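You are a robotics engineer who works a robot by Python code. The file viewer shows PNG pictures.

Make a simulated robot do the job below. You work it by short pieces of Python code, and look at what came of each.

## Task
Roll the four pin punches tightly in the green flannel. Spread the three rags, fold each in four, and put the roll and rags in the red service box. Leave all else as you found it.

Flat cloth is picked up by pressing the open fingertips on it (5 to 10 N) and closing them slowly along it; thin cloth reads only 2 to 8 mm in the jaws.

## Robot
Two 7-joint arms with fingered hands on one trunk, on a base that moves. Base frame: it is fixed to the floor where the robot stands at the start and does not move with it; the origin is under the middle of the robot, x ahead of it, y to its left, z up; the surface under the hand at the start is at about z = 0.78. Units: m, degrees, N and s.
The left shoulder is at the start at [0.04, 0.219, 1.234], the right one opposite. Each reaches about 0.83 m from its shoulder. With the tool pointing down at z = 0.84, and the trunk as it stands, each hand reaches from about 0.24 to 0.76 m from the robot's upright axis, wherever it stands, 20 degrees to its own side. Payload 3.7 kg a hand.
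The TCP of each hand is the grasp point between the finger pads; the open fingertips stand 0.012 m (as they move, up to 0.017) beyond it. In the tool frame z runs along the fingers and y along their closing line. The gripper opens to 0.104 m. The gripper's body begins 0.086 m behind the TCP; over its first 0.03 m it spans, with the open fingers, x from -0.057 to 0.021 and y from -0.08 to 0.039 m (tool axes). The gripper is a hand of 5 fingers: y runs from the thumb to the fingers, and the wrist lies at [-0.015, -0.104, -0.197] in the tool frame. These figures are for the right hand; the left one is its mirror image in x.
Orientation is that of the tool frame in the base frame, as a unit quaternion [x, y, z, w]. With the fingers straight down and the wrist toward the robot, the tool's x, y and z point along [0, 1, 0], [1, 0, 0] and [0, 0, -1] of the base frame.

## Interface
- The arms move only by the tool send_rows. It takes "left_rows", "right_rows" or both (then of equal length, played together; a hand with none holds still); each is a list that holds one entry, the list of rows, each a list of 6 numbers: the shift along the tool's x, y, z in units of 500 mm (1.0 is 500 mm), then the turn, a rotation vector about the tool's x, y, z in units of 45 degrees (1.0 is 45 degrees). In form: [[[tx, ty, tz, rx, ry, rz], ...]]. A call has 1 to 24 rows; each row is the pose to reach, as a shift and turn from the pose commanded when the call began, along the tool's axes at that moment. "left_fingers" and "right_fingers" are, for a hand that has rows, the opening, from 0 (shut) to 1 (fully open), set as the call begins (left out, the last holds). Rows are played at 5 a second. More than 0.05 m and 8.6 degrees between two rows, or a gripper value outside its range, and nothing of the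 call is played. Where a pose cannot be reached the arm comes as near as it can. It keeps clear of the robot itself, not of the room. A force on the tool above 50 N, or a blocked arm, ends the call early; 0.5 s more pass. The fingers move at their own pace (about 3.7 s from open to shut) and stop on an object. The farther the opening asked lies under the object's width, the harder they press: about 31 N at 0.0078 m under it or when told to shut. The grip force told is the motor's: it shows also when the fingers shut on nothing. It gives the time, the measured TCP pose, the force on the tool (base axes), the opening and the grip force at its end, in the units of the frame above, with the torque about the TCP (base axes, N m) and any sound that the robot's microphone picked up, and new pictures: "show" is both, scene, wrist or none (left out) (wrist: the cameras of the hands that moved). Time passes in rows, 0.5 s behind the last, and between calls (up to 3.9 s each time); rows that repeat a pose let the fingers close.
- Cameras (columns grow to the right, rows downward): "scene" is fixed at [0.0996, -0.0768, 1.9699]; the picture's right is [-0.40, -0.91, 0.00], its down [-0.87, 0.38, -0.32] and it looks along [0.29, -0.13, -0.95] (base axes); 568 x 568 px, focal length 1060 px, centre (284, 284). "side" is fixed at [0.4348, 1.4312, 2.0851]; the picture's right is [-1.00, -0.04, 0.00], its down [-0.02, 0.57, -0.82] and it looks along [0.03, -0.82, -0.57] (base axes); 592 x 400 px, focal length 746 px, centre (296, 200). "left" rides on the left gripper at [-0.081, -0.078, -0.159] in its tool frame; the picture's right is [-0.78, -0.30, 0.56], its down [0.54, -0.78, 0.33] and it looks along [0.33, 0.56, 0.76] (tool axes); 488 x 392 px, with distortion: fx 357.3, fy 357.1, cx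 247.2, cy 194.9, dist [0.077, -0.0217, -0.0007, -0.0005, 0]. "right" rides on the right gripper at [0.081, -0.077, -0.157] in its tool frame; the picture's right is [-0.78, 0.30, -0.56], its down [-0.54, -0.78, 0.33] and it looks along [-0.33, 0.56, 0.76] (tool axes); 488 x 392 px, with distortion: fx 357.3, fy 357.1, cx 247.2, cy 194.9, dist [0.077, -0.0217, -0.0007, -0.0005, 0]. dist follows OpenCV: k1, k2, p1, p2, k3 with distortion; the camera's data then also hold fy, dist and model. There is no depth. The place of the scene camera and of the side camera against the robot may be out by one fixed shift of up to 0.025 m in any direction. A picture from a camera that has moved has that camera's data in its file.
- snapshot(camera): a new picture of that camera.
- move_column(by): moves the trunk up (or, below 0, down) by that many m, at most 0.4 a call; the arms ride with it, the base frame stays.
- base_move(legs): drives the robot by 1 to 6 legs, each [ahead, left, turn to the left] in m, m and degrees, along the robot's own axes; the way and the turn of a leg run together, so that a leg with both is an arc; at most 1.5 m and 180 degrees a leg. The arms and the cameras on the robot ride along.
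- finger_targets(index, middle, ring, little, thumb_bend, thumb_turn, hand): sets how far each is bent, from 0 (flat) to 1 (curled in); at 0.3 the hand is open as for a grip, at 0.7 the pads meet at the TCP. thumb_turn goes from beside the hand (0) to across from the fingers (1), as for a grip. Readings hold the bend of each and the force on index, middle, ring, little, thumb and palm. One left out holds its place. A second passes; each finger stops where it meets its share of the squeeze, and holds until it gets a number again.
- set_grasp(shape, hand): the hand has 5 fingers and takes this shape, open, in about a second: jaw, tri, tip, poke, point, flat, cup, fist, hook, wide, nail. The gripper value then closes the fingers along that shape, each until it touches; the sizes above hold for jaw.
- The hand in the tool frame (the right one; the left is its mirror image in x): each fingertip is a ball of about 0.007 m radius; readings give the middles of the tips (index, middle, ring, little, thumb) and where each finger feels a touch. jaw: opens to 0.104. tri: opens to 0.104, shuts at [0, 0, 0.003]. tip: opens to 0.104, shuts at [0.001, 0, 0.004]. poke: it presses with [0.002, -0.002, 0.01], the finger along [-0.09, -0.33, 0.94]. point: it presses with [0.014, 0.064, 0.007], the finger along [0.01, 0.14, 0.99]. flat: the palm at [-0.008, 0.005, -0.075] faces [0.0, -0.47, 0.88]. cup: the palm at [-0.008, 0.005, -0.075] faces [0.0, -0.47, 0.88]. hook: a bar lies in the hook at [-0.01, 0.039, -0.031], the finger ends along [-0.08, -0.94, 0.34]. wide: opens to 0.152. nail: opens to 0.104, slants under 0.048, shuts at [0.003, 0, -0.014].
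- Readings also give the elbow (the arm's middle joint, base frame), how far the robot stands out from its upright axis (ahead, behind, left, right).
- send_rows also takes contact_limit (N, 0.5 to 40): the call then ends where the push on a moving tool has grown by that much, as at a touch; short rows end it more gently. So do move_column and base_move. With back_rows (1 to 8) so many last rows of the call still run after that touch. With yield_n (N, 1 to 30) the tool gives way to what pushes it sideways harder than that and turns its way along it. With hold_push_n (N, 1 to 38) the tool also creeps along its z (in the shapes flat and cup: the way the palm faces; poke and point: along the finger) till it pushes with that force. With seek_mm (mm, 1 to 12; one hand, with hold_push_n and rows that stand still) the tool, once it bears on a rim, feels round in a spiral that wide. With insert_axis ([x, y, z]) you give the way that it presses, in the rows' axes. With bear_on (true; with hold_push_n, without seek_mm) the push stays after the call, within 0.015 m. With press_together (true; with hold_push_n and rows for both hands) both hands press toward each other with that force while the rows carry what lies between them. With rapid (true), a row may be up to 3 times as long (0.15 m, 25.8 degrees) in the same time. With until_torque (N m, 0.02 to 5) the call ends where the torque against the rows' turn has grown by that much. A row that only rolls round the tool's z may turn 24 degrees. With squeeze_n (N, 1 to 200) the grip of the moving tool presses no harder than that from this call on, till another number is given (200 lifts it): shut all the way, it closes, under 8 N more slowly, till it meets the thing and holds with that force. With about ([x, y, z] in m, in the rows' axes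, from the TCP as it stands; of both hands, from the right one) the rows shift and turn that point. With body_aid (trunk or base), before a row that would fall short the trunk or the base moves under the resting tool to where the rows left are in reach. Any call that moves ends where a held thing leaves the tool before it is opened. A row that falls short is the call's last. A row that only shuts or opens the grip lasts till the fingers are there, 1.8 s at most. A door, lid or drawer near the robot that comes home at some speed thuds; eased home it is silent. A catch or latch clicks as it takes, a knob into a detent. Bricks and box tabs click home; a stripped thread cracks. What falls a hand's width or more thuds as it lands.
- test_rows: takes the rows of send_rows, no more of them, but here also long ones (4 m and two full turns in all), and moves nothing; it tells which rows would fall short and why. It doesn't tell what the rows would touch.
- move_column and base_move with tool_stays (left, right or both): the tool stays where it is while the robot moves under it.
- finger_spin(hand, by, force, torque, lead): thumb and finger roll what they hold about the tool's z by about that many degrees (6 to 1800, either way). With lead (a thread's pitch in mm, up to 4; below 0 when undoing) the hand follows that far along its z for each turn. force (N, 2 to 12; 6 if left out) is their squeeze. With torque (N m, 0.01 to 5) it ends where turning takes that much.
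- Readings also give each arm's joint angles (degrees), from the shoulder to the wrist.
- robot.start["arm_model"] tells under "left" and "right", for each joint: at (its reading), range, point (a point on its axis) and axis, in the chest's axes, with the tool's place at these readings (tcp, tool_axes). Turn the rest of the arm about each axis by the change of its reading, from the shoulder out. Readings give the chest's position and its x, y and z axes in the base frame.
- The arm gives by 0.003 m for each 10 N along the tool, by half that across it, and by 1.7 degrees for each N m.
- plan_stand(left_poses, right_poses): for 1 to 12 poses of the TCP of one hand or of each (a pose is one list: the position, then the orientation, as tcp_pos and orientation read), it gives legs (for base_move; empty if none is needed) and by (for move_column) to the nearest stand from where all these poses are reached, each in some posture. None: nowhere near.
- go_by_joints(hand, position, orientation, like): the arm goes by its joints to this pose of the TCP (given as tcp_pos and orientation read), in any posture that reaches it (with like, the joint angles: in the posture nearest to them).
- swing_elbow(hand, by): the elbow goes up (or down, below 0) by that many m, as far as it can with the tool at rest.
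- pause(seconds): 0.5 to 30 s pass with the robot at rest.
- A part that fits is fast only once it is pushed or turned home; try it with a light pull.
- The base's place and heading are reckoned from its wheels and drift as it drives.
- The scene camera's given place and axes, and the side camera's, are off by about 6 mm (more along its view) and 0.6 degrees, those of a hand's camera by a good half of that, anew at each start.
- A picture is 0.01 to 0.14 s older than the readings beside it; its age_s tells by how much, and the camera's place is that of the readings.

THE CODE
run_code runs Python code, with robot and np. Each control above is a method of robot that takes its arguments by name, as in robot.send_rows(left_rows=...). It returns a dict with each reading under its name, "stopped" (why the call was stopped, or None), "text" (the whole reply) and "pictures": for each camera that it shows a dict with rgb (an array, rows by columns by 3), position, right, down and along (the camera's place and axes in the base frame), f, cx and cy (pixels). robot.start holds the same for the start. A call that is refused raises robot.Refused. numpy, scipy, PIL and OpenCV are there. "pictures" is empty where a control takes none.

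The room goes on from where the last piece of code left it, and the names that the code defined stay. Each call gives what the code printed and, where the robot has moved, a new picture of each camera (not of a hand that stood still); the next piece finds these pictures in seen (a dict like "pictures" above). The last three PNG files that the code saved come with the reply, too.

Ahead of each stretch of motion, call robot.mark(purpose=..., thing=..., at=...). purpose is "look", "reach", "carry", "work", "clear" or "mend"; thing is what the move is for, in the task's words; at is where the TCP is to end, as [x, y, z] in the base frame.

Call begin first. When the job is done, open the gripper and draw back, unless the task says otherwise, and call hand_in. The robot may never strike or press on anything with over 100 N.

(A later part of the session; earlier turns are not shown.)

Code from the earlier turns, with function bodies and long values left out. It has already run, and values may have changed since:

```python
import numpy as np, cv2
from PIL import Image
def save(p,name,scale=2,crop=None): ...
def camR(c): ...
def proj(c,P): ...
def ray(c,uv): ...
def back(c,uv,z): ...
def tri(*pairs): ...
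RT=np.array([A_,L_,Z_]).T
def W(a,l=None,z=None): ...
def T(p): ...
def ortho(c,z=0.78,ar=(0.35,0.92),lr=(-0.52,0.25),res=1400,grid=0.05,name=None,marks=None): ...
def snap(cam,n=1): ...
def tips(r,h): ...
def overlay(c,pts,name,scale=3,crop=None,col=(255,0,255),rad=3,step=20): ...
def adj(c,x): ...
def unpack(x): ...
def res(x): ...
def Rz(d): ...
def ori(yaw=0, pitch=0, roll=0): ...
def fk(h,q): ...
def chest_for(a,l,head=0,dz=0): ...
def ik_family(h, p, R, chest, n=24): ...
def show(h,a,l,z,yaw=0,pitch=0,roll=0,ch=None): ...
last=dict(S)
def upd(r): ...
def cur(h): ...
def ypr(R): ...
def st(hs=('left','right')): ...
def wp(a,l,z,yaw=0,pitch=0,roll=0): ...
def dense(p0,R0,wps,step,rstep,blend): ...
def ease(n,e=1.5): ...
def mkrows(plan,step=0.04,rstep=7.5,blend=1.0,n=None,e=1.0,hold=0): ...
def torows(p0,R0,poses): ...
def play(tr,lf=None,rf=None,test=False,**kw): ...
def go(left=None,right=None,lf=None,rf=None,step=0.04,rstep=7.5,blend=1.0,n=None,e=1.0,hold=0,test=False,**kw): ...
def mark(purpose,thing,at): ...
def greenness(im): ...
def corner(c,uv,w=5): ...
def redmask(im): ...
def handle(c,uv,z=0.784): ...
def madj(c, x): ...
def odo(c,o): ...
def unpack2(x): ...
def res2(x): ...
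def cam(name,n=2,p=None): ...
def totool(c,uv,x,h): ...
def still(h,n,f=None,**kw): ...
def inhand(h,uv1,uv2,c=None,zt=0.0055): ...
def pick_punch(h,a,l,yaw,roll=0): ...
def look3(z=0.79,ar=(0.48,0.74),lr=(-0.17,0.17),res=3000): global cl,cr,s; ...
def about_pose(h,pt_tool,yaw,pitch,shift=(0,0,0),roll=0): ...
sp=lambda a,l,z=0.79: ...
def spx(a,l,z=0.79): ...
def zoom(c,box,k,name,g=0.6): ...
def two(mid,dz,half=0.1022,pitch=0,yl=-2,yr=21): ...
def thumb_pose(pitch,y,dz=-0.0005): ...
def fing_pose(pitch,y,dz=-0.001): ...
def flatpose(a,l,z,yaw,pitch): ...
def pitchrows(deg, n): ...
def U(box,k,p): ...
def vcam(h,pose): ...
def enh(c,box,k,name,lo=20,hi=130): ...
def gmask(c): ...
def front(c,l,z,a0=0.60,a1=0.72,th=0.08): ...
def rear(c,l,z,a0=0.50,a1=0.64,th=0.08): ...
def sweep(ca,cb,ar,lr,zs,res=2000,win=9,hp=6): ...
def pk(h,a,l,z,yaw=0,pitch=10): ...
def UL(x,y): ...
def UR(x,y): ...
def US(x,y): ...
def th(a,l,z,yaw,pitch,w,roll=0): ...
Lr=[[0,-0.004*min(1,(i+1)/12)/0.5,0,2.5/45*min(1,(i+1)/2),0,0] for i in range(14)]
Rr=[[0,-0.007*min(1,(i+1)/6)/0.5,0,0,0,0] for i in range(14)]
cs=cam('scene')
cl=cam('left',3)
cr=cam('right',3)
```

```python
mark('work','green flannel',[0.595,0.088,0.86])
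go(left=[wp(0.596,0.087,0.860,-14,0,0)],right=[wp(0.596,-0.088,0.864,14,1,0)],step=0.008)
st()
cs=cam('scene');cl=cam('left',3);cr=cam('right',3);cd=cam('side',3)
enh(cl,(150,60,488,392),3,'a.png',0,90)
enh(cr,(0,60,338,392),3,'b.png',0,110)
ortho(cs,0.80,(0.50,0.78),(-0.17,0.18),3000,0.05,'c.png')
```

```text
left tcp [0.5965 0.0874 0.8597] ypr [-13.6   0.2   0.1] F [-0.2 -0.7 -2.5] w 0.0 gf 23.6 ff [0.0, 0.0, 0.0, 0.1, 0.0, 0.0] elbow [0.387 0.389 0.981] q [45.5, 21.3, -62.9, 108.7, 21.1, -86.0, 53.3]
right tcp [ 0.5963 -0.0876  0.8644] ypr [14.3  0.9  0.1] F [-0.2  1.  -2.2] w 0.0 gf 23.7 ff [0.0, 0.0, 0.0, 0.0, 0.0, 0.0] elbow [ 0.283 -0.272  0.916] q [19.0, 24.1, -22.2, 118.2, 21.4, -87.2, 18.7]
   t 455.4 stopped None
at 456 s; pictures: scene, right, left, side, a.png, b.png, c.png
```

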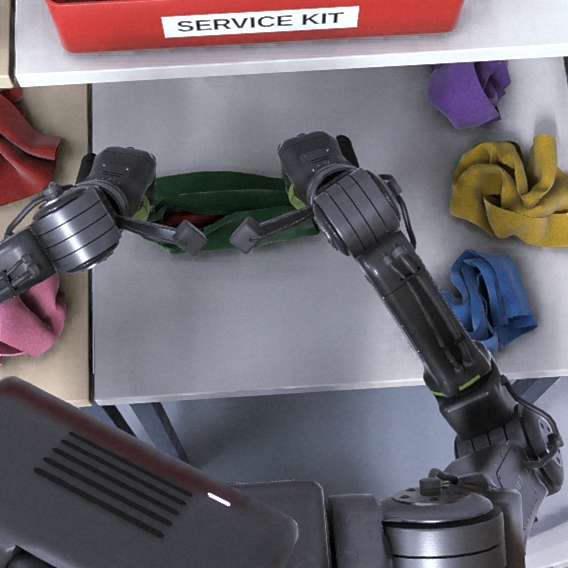

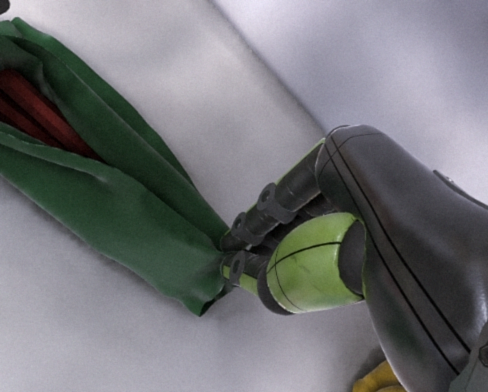

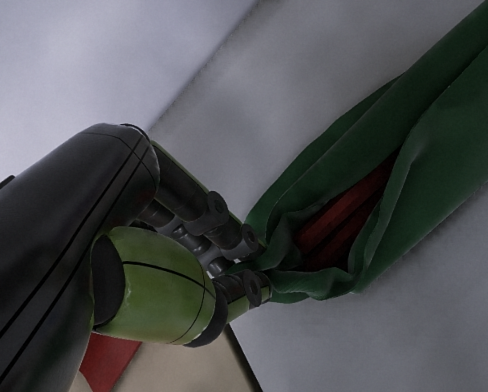

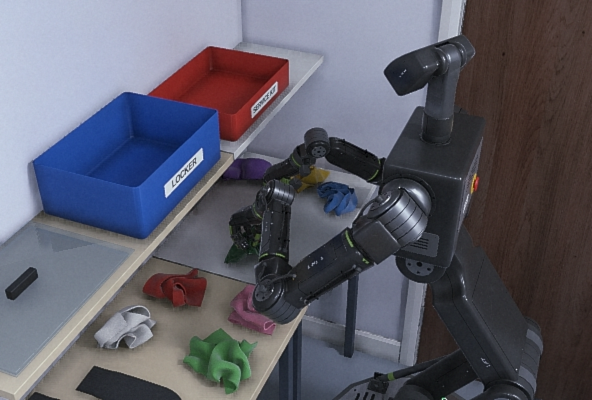

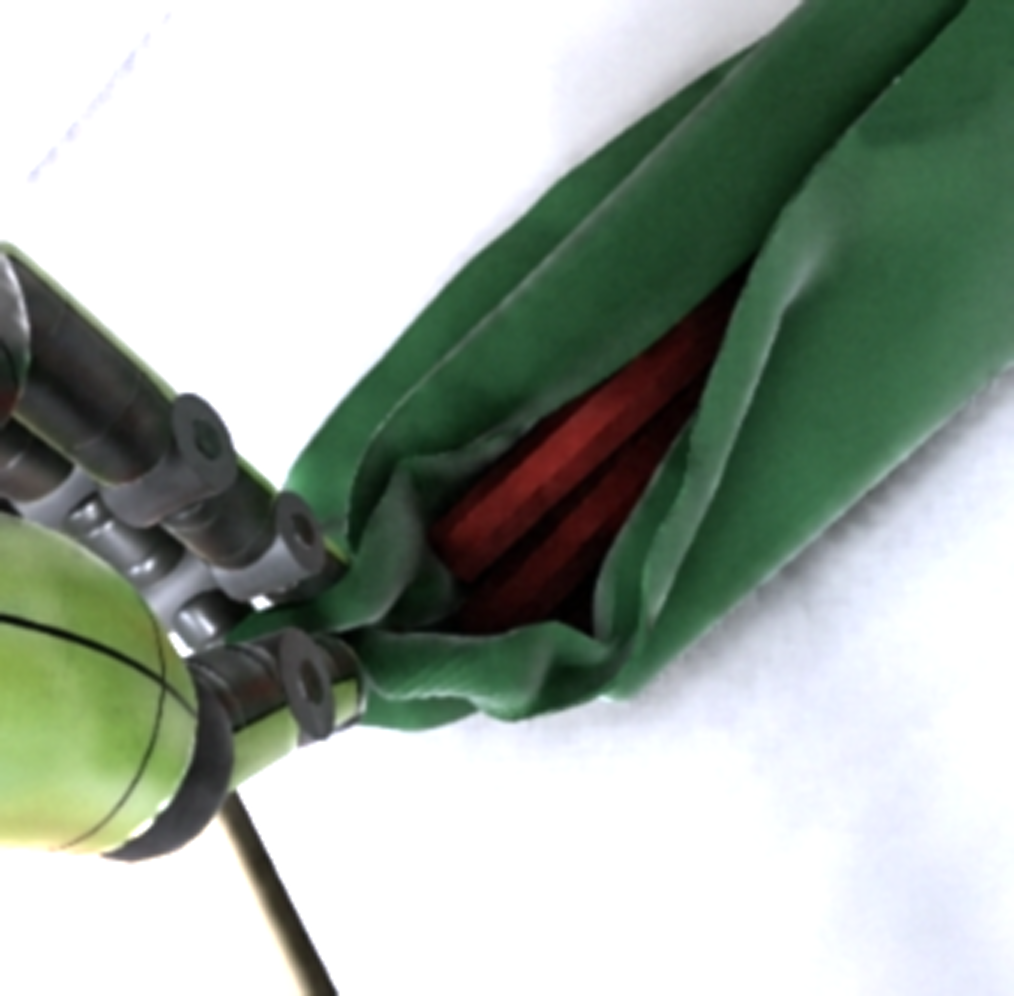

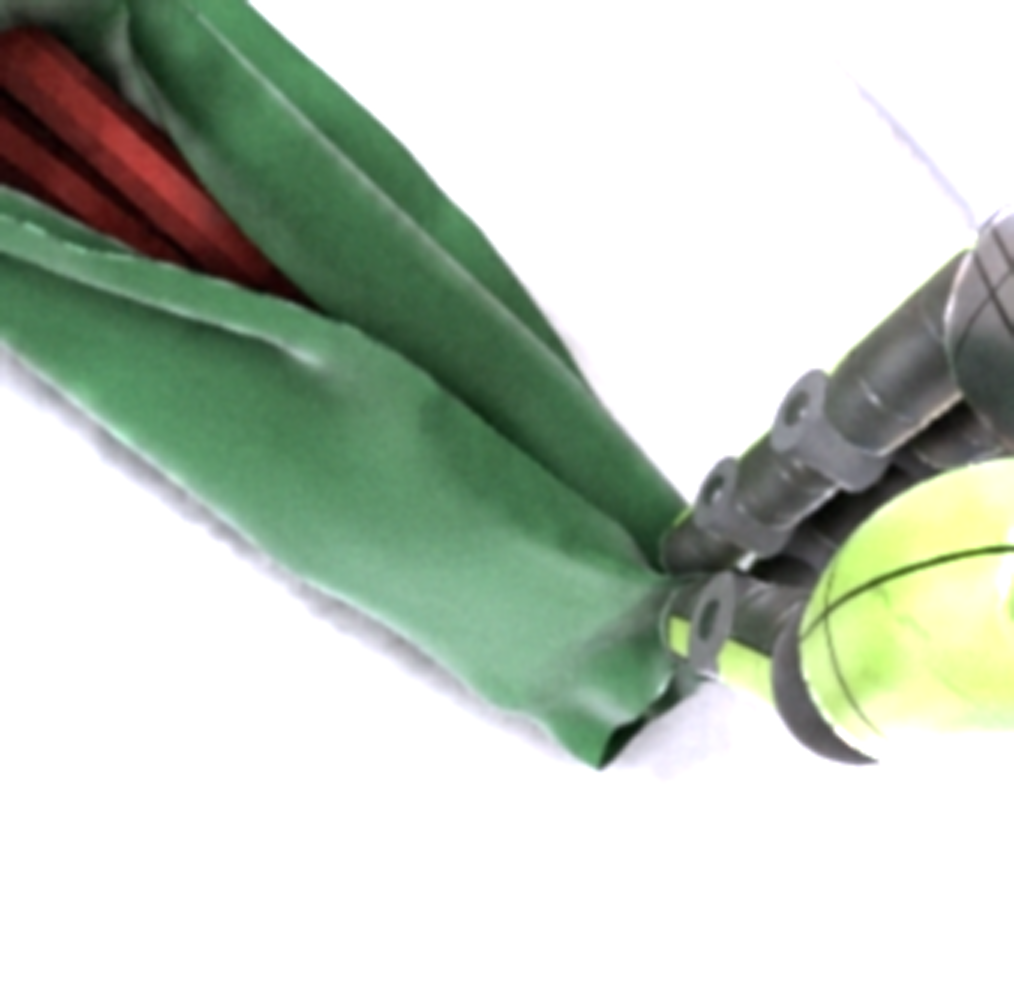

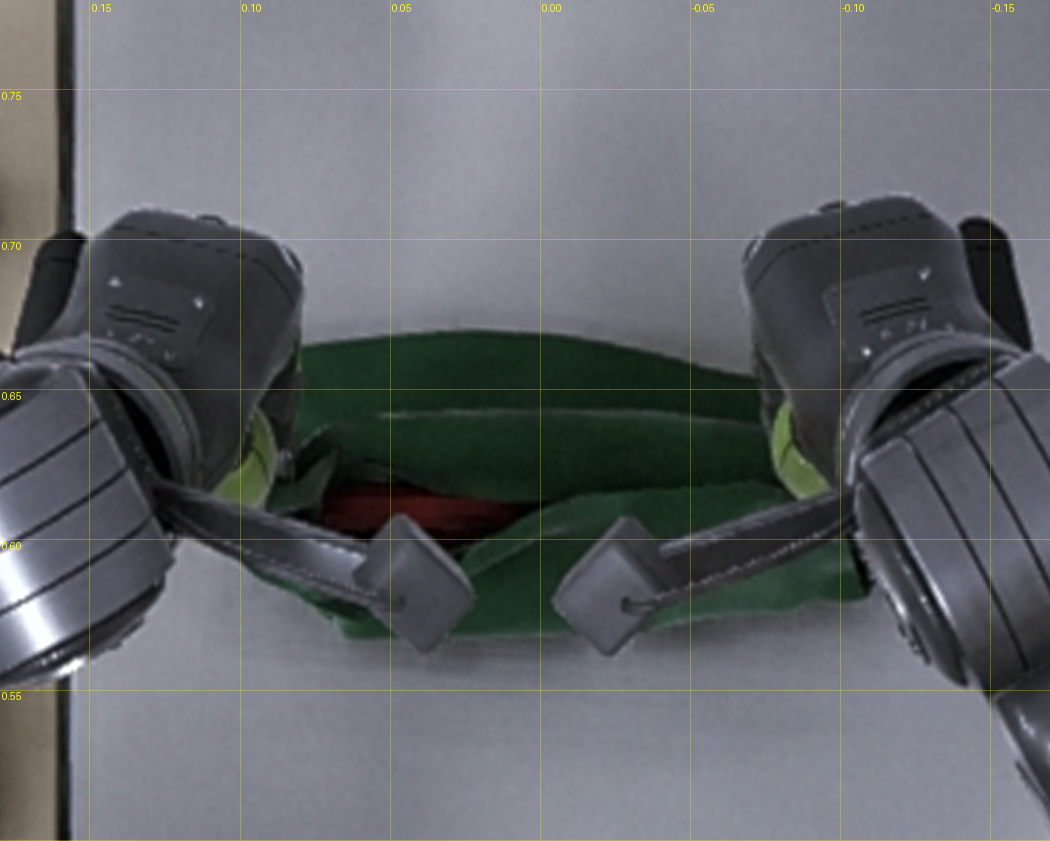

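```python
def UL(x,y): return (150+x/3,60+y/3)
def UR(x,y): return (0+x/3,60+y/3)
p,e=tri((cl,UL(452,545)),(cr,UR(20,45)));print('front butt',T(p).round(4),e)
def plane_l(c,uv,l):
    p0=T(back(c,uv,0.78));p1=T(back(c,uv,0.88));t=(l-p0[1])/(p1[1]-p0[1]);return p0+t*(p1-p0)
# silhouette tangents in the section l=0.02 and l=-0.04
import matplotlib;matplotlib.use('Agg');import matplotlib.pyplot as plt
fig,ax=plt.subplots(1,3,figsize=(18,8))
for k,l in enumerate([0.05,0.01,-0.05]):
    aa=np.arange(0.54,0.70,0.0005);zz=np.arange(0.87,0.77,-0.0005);A,Z=np.meshgrid(aa,zz)
    P=np.stack([A.ravel(),np.full(A.size,l),Z.ravel()],1)@RT.T
    tot=np.zeros(A.shape+(3,))
    ims=[]
    for c in (cl,cr,cs):
        uv=proj(c,P).astype(np.float32)
        im=cv2.remap(c['rgb'],uv[:,0].reshape(A.shape),uv[:,1].reshape(A.shape),cv2.INTER_LINEAR).astype(float)/255
        ims.append(im)
    out=np.clip(np.maximum(np.maximum(ims[0]*1.6,ims[1]),ims[2])*1.5,0,1)
    ax[k].imshow(out,extent=[0.54,0.70,0.77,0.87]);ax[k].set_title(str(l));ax[k].grid(alpha=.3)
plt.tight_layout();plt.savefig('a.png',dpi=90);plt.close()
enh(cl,(270,120,420,300),6,'b.png',0,55)
enh(cd,(210,215,285,280),13,'c.png',5,110)
```

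```text
front butt [0.5979 0.0628 0.8301] [0.0009311314957245292, 0.0009311314957247132]
Traceback (most recent call last):
  File "code178", line 7, in <module>
    import matplotlib;matplotlib.use('Agg');import matplotlib.pyplot as plt
    ^^^^^^^^^^^^^^^^^
ModuleNotFoundError: No module named 'matplotlib'
at 456 s; pictures: none, as the robot has not moved
```

```python
def sect(cams,ls,ar=(0.54,0.70),zr=(0.77,0.87),res=3500,name='a.png',gains=None):
    outs=[]
    for l in ls:
        aa=np.arange(ar[0],ar[1],1/res);zz=np.arange(zr[1],zr[0],-1/res);A,Z=np.meshgrid(aa,zz)
        P=np.stack([A.ravel(),np.full(A.size,l),Z.ravel()],1)@RT.T
        row=[]
        for c in cams:
            uv=proj(c,P).astype(np.float32)
            im=cv2.remap(c['rgb'],uv[:,0].reshape(A.shape),uv[:,1].reshape(A.shape),cv2.INTER_LINEAR).astype(float)/255
            im=np.clip(im/ max(0.25,np.percentile(im,90)),0,1)**0.8
            im=(im*255).astype(np.uint8).copy()
            for a in np.arange(np.ceil(ar[0]*100)/100,ar[1],0.01):
                x=int((a-ar[0])*res);cv2.line(im,(x,0),(x,im.shape[0]),(255,255,0),1) if round(a*100)%2==0 else None
                if round(a*100)%2==0: cv2.putText(im,f'{a:.2f}',(x+2,12),0,0.4,(255,0,255),1)
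            for z in np.arange(np.ceil(zr[0]*100)/100,zr[1],0.01):
                y=int((zr[1]-z)*res)
                if round(z*100)%2==0: cv2.line(im,(0,y),(im.shape[1],y),(255,255,0),1);cv2.putText(im,f'{z:.2f}',(2,y-2),0,0.4,(255,0,255),1)
            row.append(im)
        outs.append(np.hstack(row))
    Image.fromarray(np.vstack(outs)).save(name)
sect([cl,cr,cs],[0.045,0.01,-0.04])
enh(cl,(270,120,420,300),6,'b.png',0,55)
enh(cd,(210,215,285,280),13,'c.png',5,110)
```

```text
at 456 s; pictures: a.png, b.png, c.png
```

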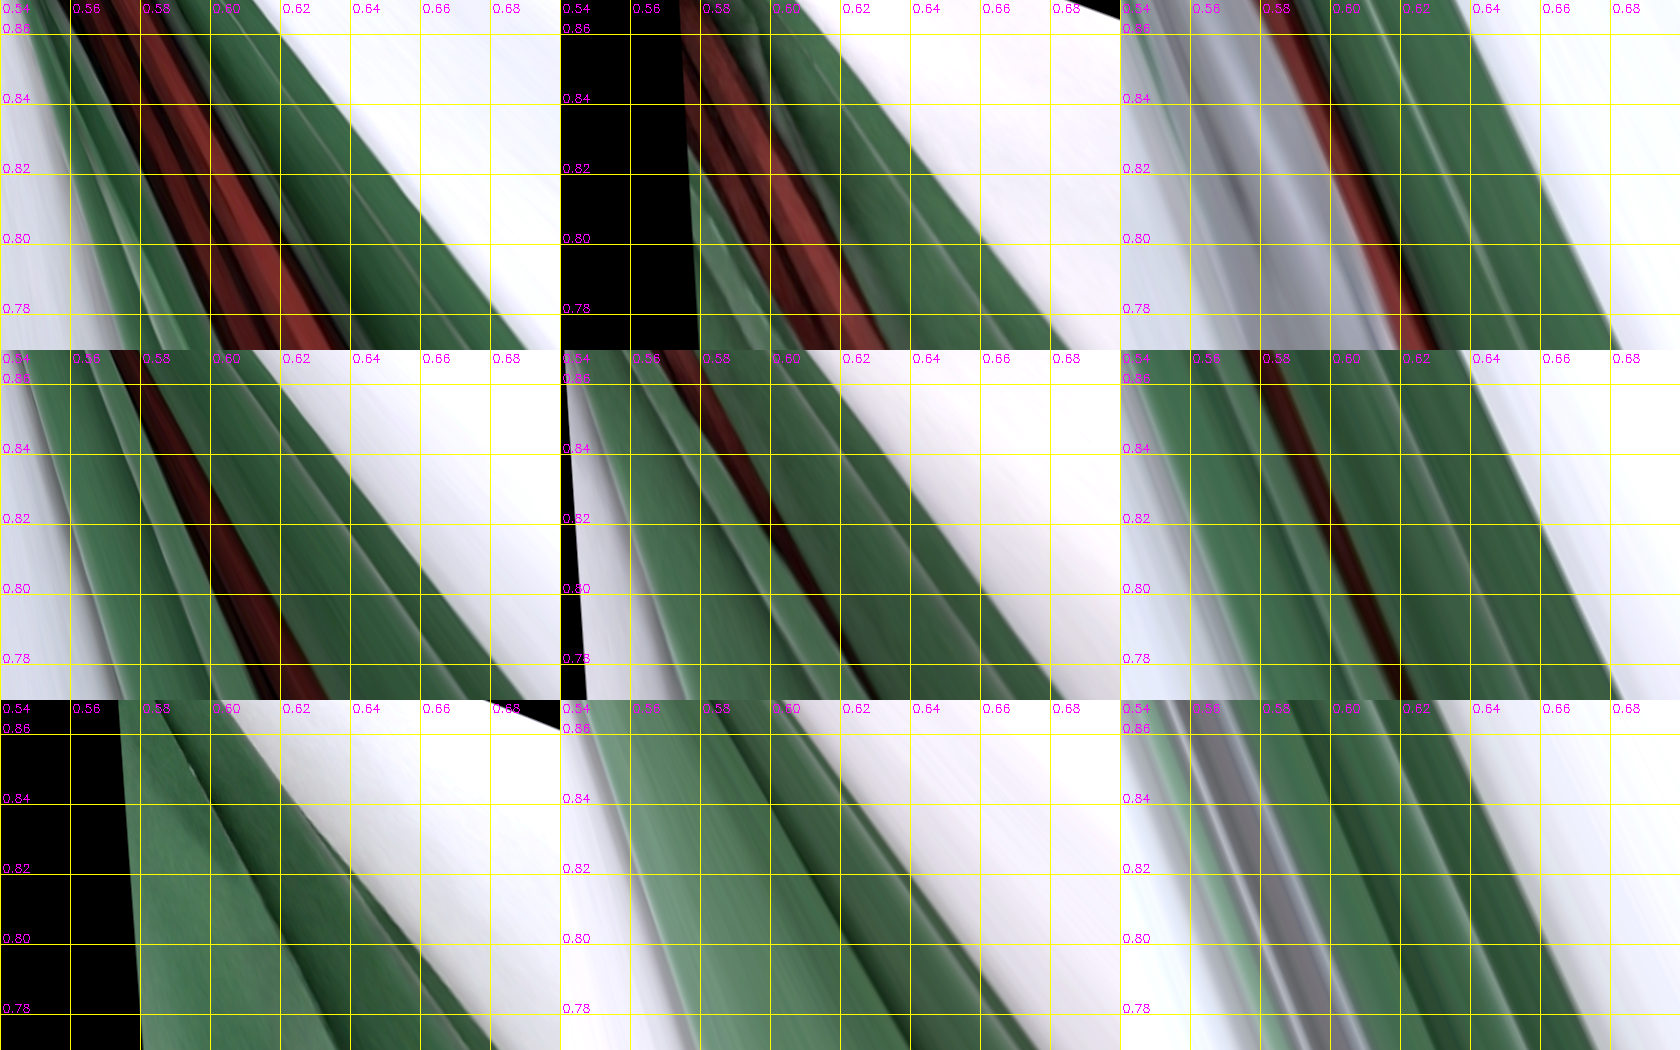

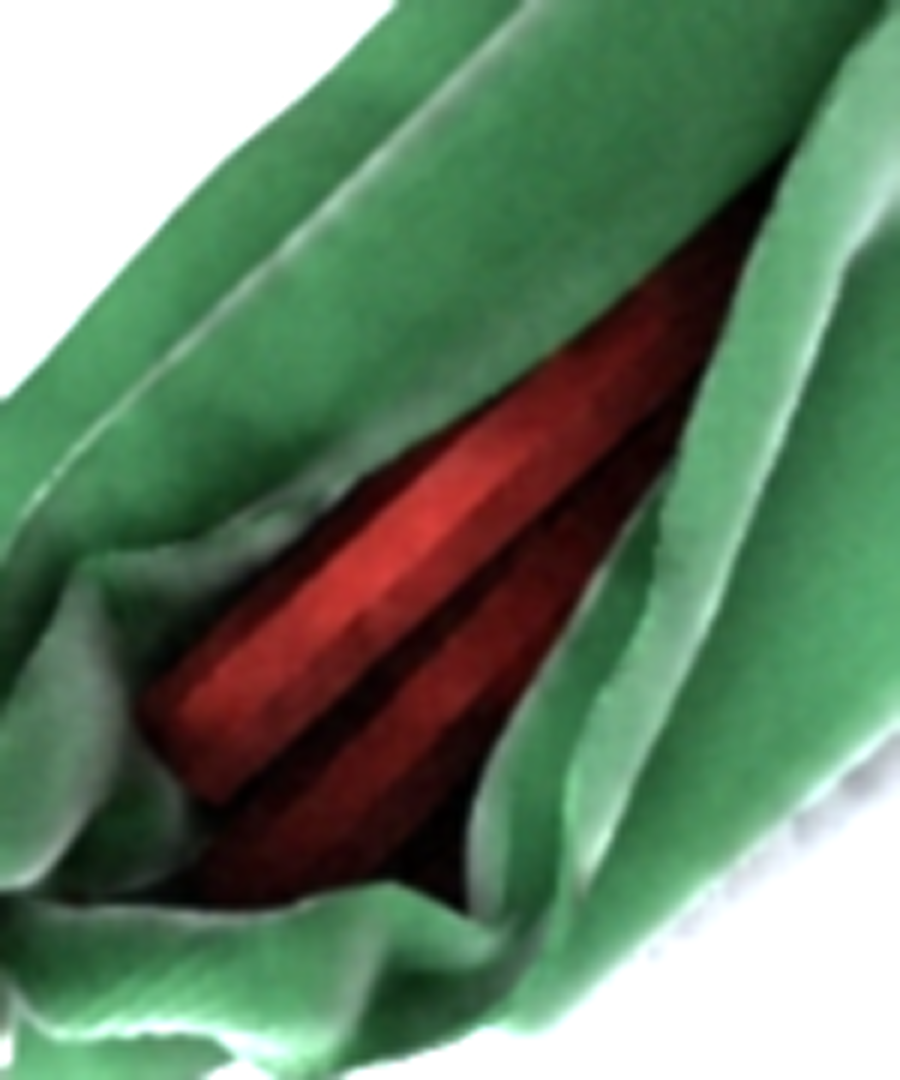

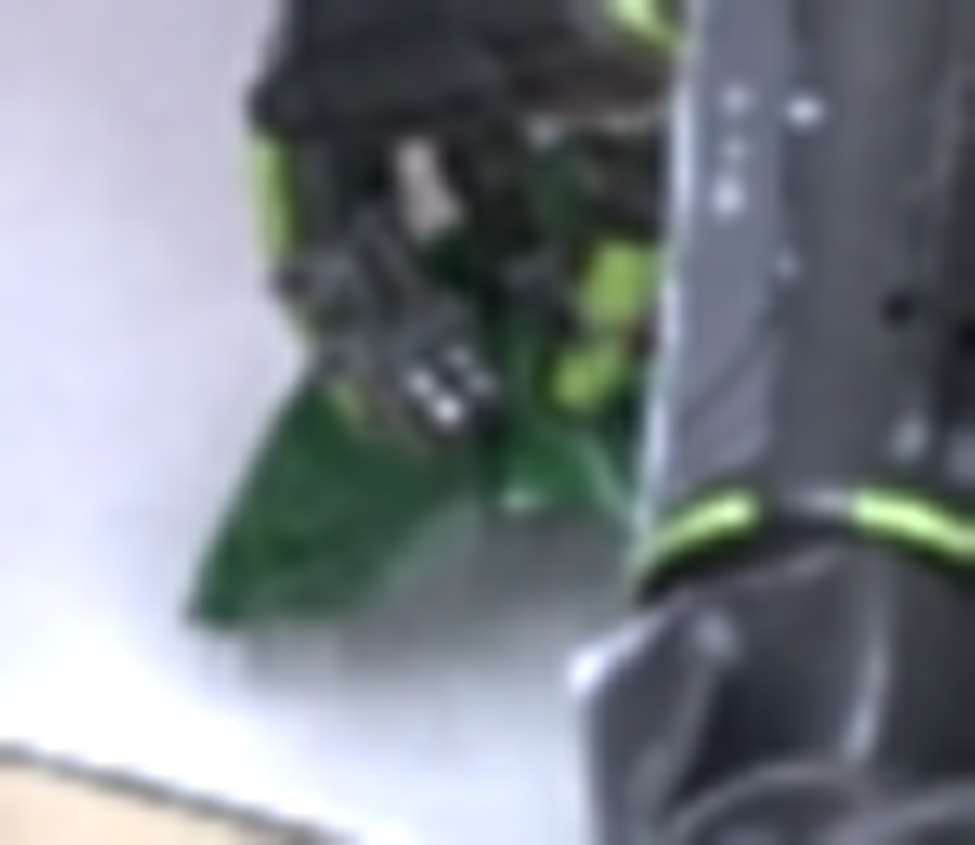

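```python
mark('work','green flannel',[0.576,0.087,0.84])
go(left=[wp(0.595,0.087,0.846,-14,0,0),wp(0.586,0.087,0.842,-14,0,0),wp(0.574,0.087,0.838,-14,0,0)],right=[wp(0.595,-0.088,0.850,14,1,0),wp(0.586,-0.088,0.846,14,1,0),wp(0.574,-0.088,0.842,14,1,0)],step=0.006)
st()
cs=cam('scene');cl=cam('left',3);cr=cam('right',3);cd=cam('side',3)
enh(cl,(150,60,488,392),3,'a.png',0,90)
enh(cr,(0,30,338,362),3,'b.png',0,110)
ortho(cs,0.79,(0.50,0.78),(-0.17,0.18),3000,0.05,'c.png')
```

```text
left tcp [0.5739 0.0871 0.8391] ypr [-14.2  -0.3   0.2] F [ 0.1 -0.2  0.1] w 0.0 gf 24.2 ff [0.0, 0.1, 0.1, 0.1, 0.1, 0.0] elbow [0.376 0.395 0.972] q [43.0, 22.6, -65.5, 111.0, 19.0, -85.1, 55.6]
right tcp [ 0.5734 -0.0885  0.8424] ypr [13.7  1.2  0.2] F [-0.   0.9 -0.2] w 0.0 gf 24.2 ff [0.0, 0.0, 0.0, 0.1, 0.0, 0.1] elbow [ 0.253 -0.277  0.907] q [13.1, 25.2, -22.5, 121.0, 18.6, -84.0, 20.0]
   t 457.8 stopped None
at 458 s; pictures: scene, right, left, side, a.png, b.png, c.png
```

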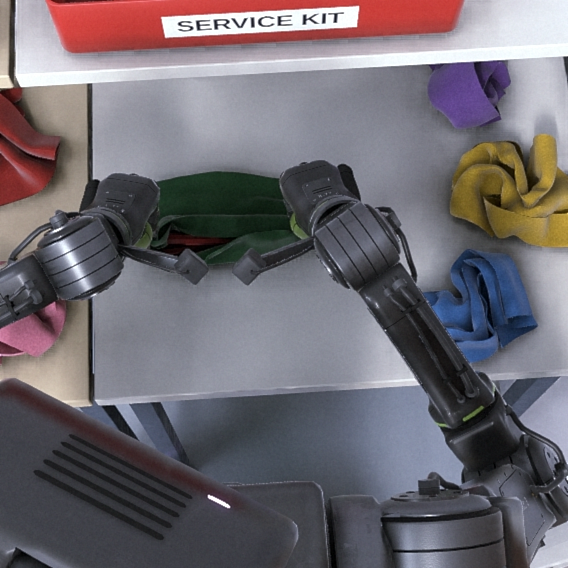

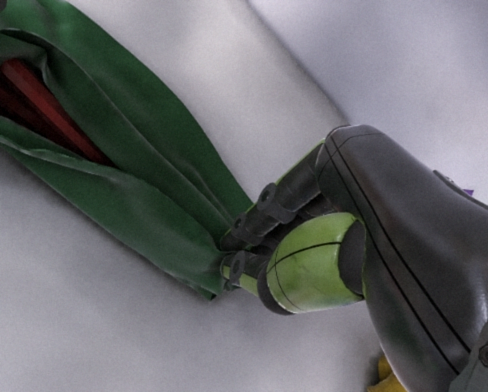

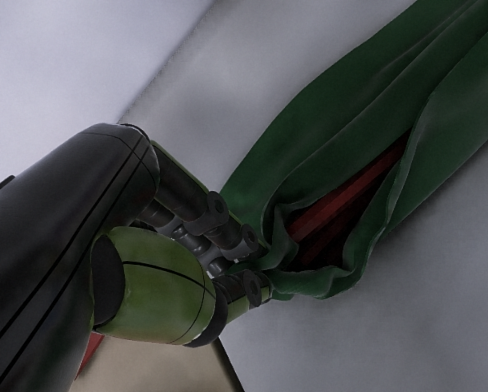

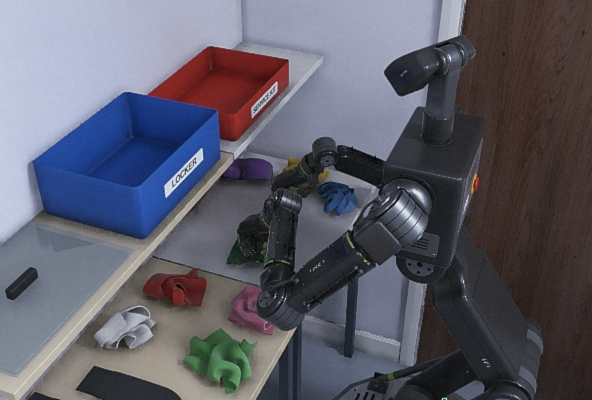

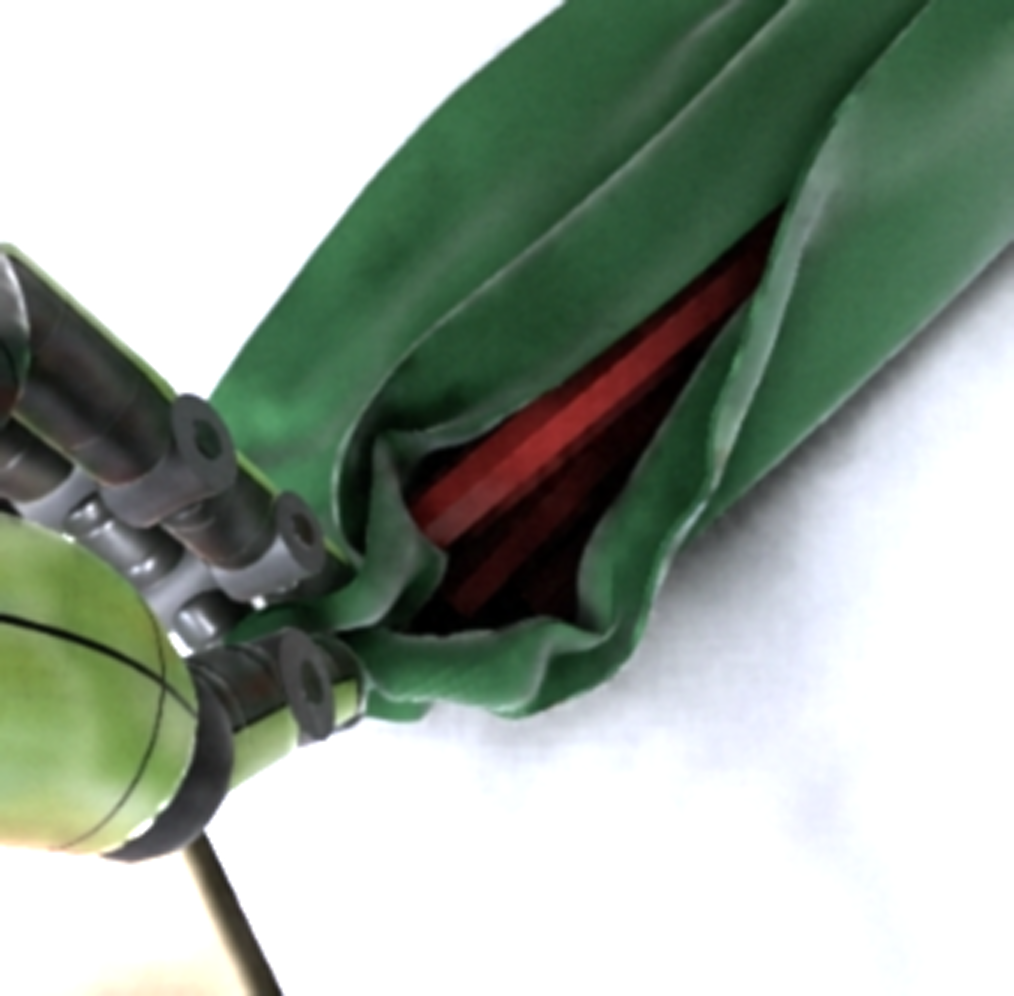

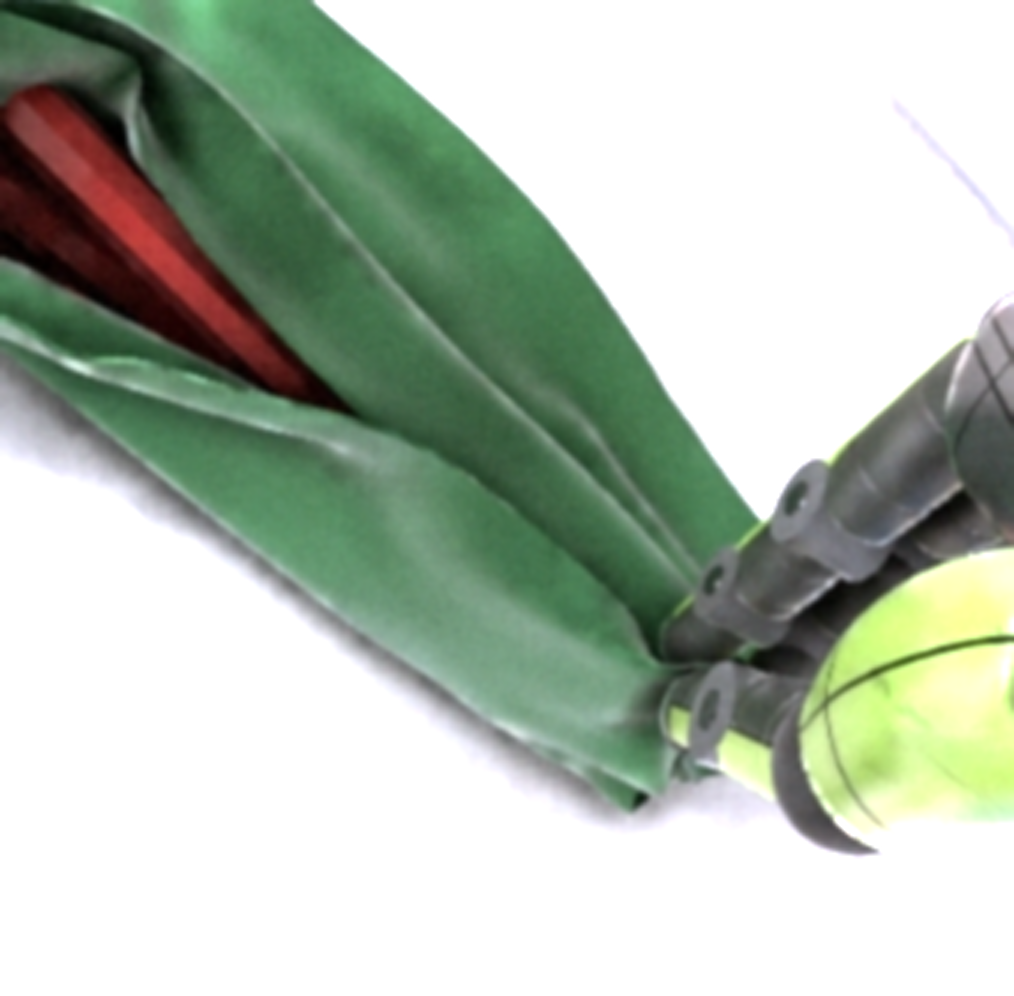

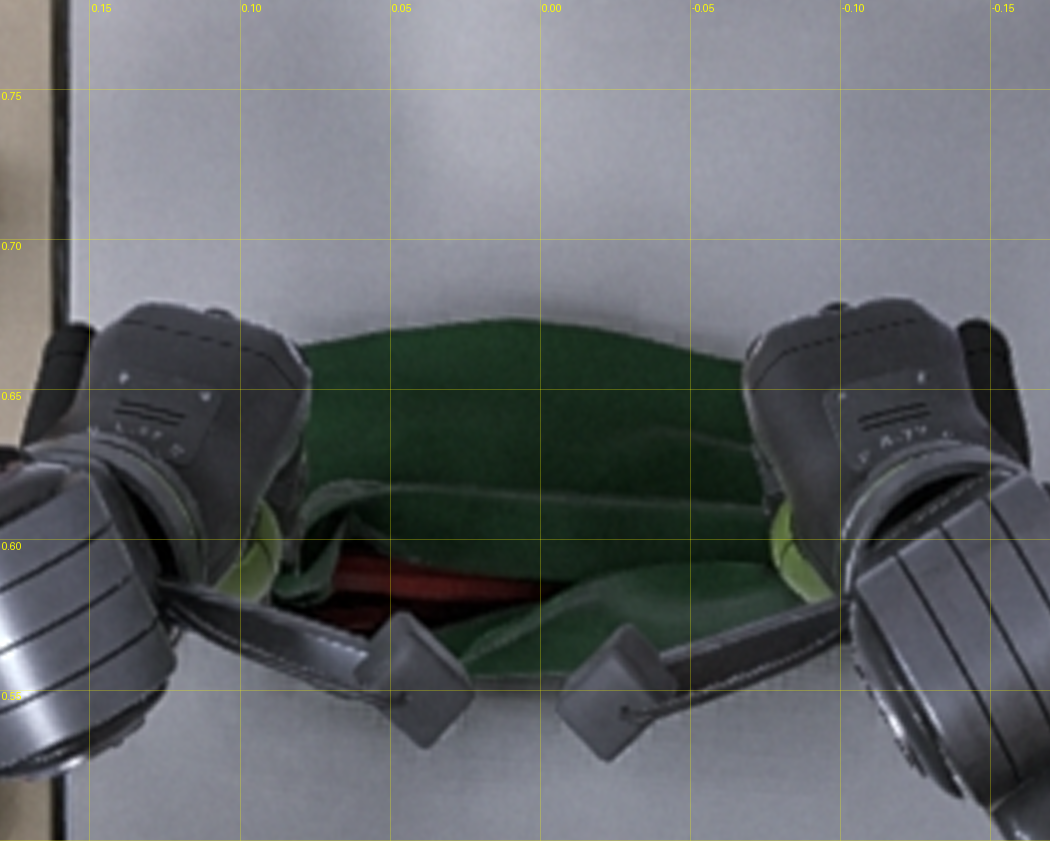

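```python
cl=cam('left',8);cr=cam('right',8);cs=cam('scene',6)
enh(cl,(270,110,430,290),6,'a.png',0,40)
enh(cr,(0,40,130,190),7,'b.png',0,60)
sect([cl,cr,cs],[0.05,0.02,-0.01],ar=(0.52,0.64),zr=(0.77,0.85),res=4200,name='c.png')
```

```text
at 458 s; pictures: a.png, b.png, c.png
```

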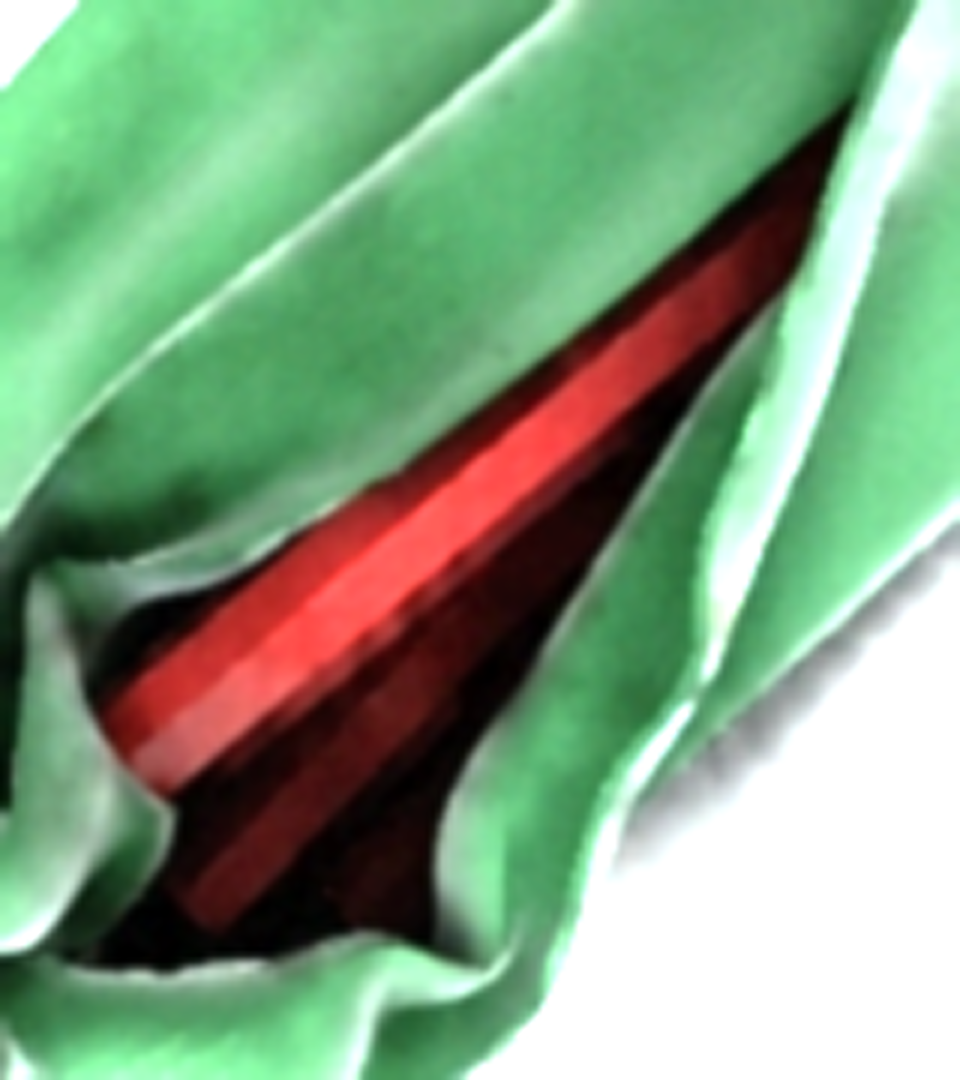

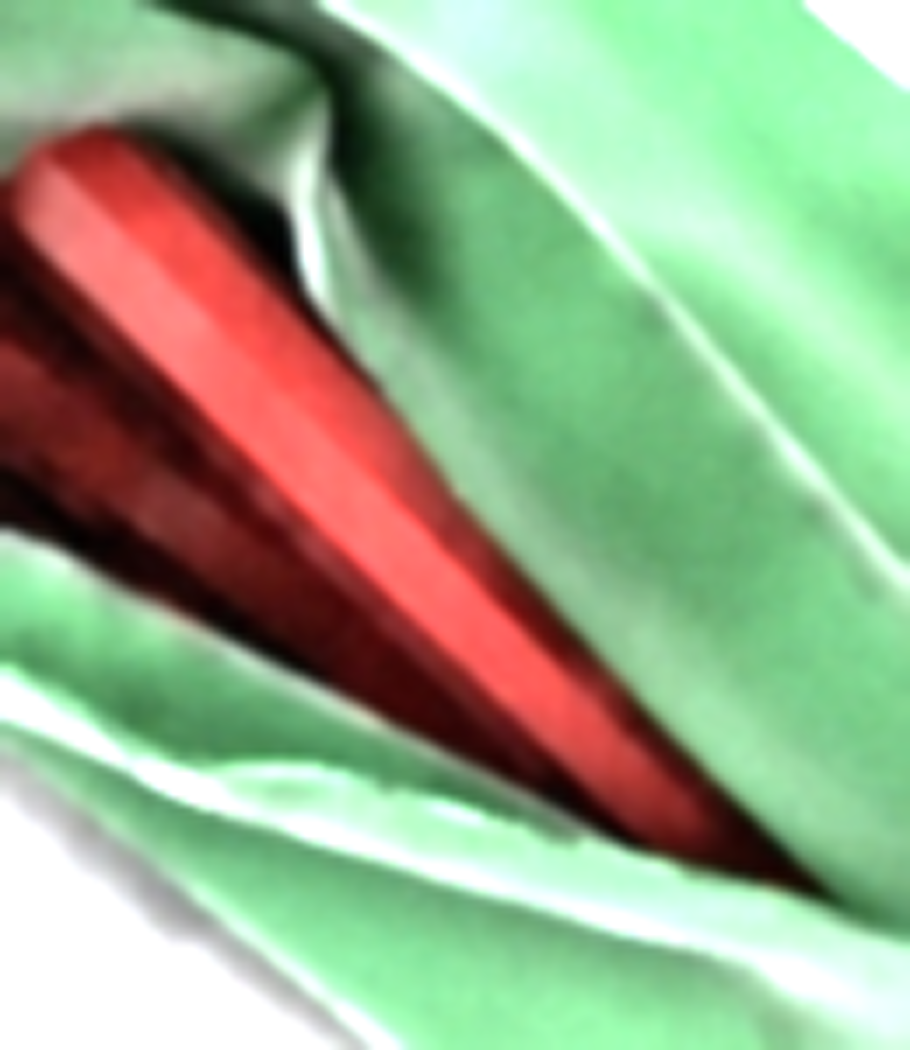

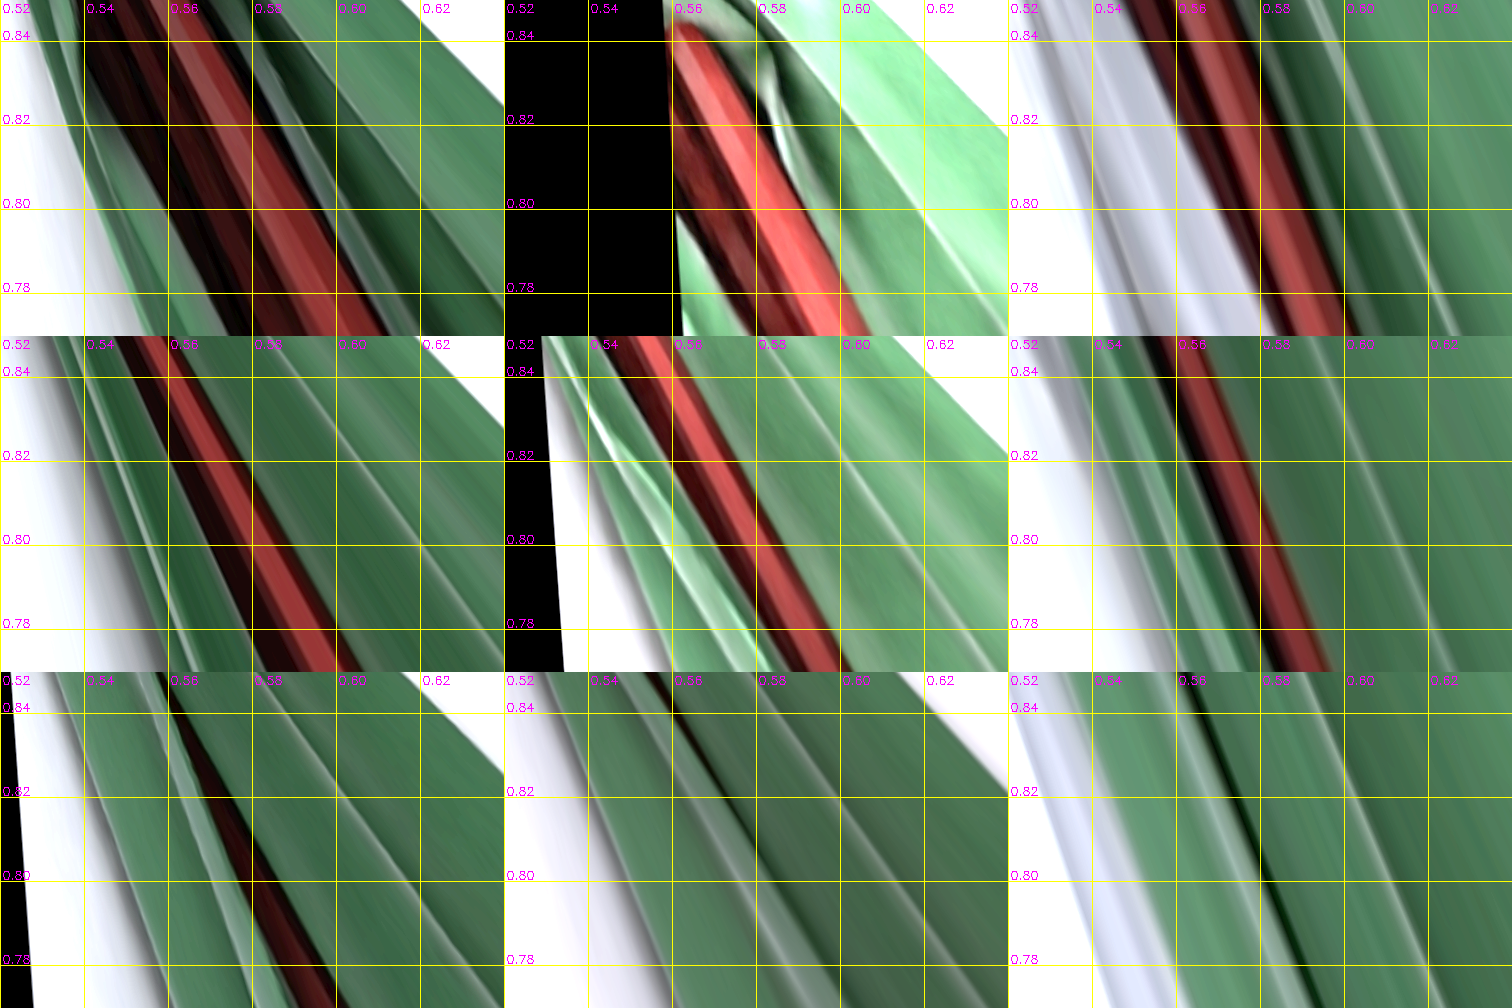

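```python
cd=cam('side',8)
enh(cd,(210,205,300,280),12,'a.png',5,120)
enh(cl,(190,0,488,260),4,'b.png',0,90)
enh(cr,(0,0,300,260),4,'c.png',0,120)
```

```text
at 458 s; pictures: a.png, b.png, c.png
```

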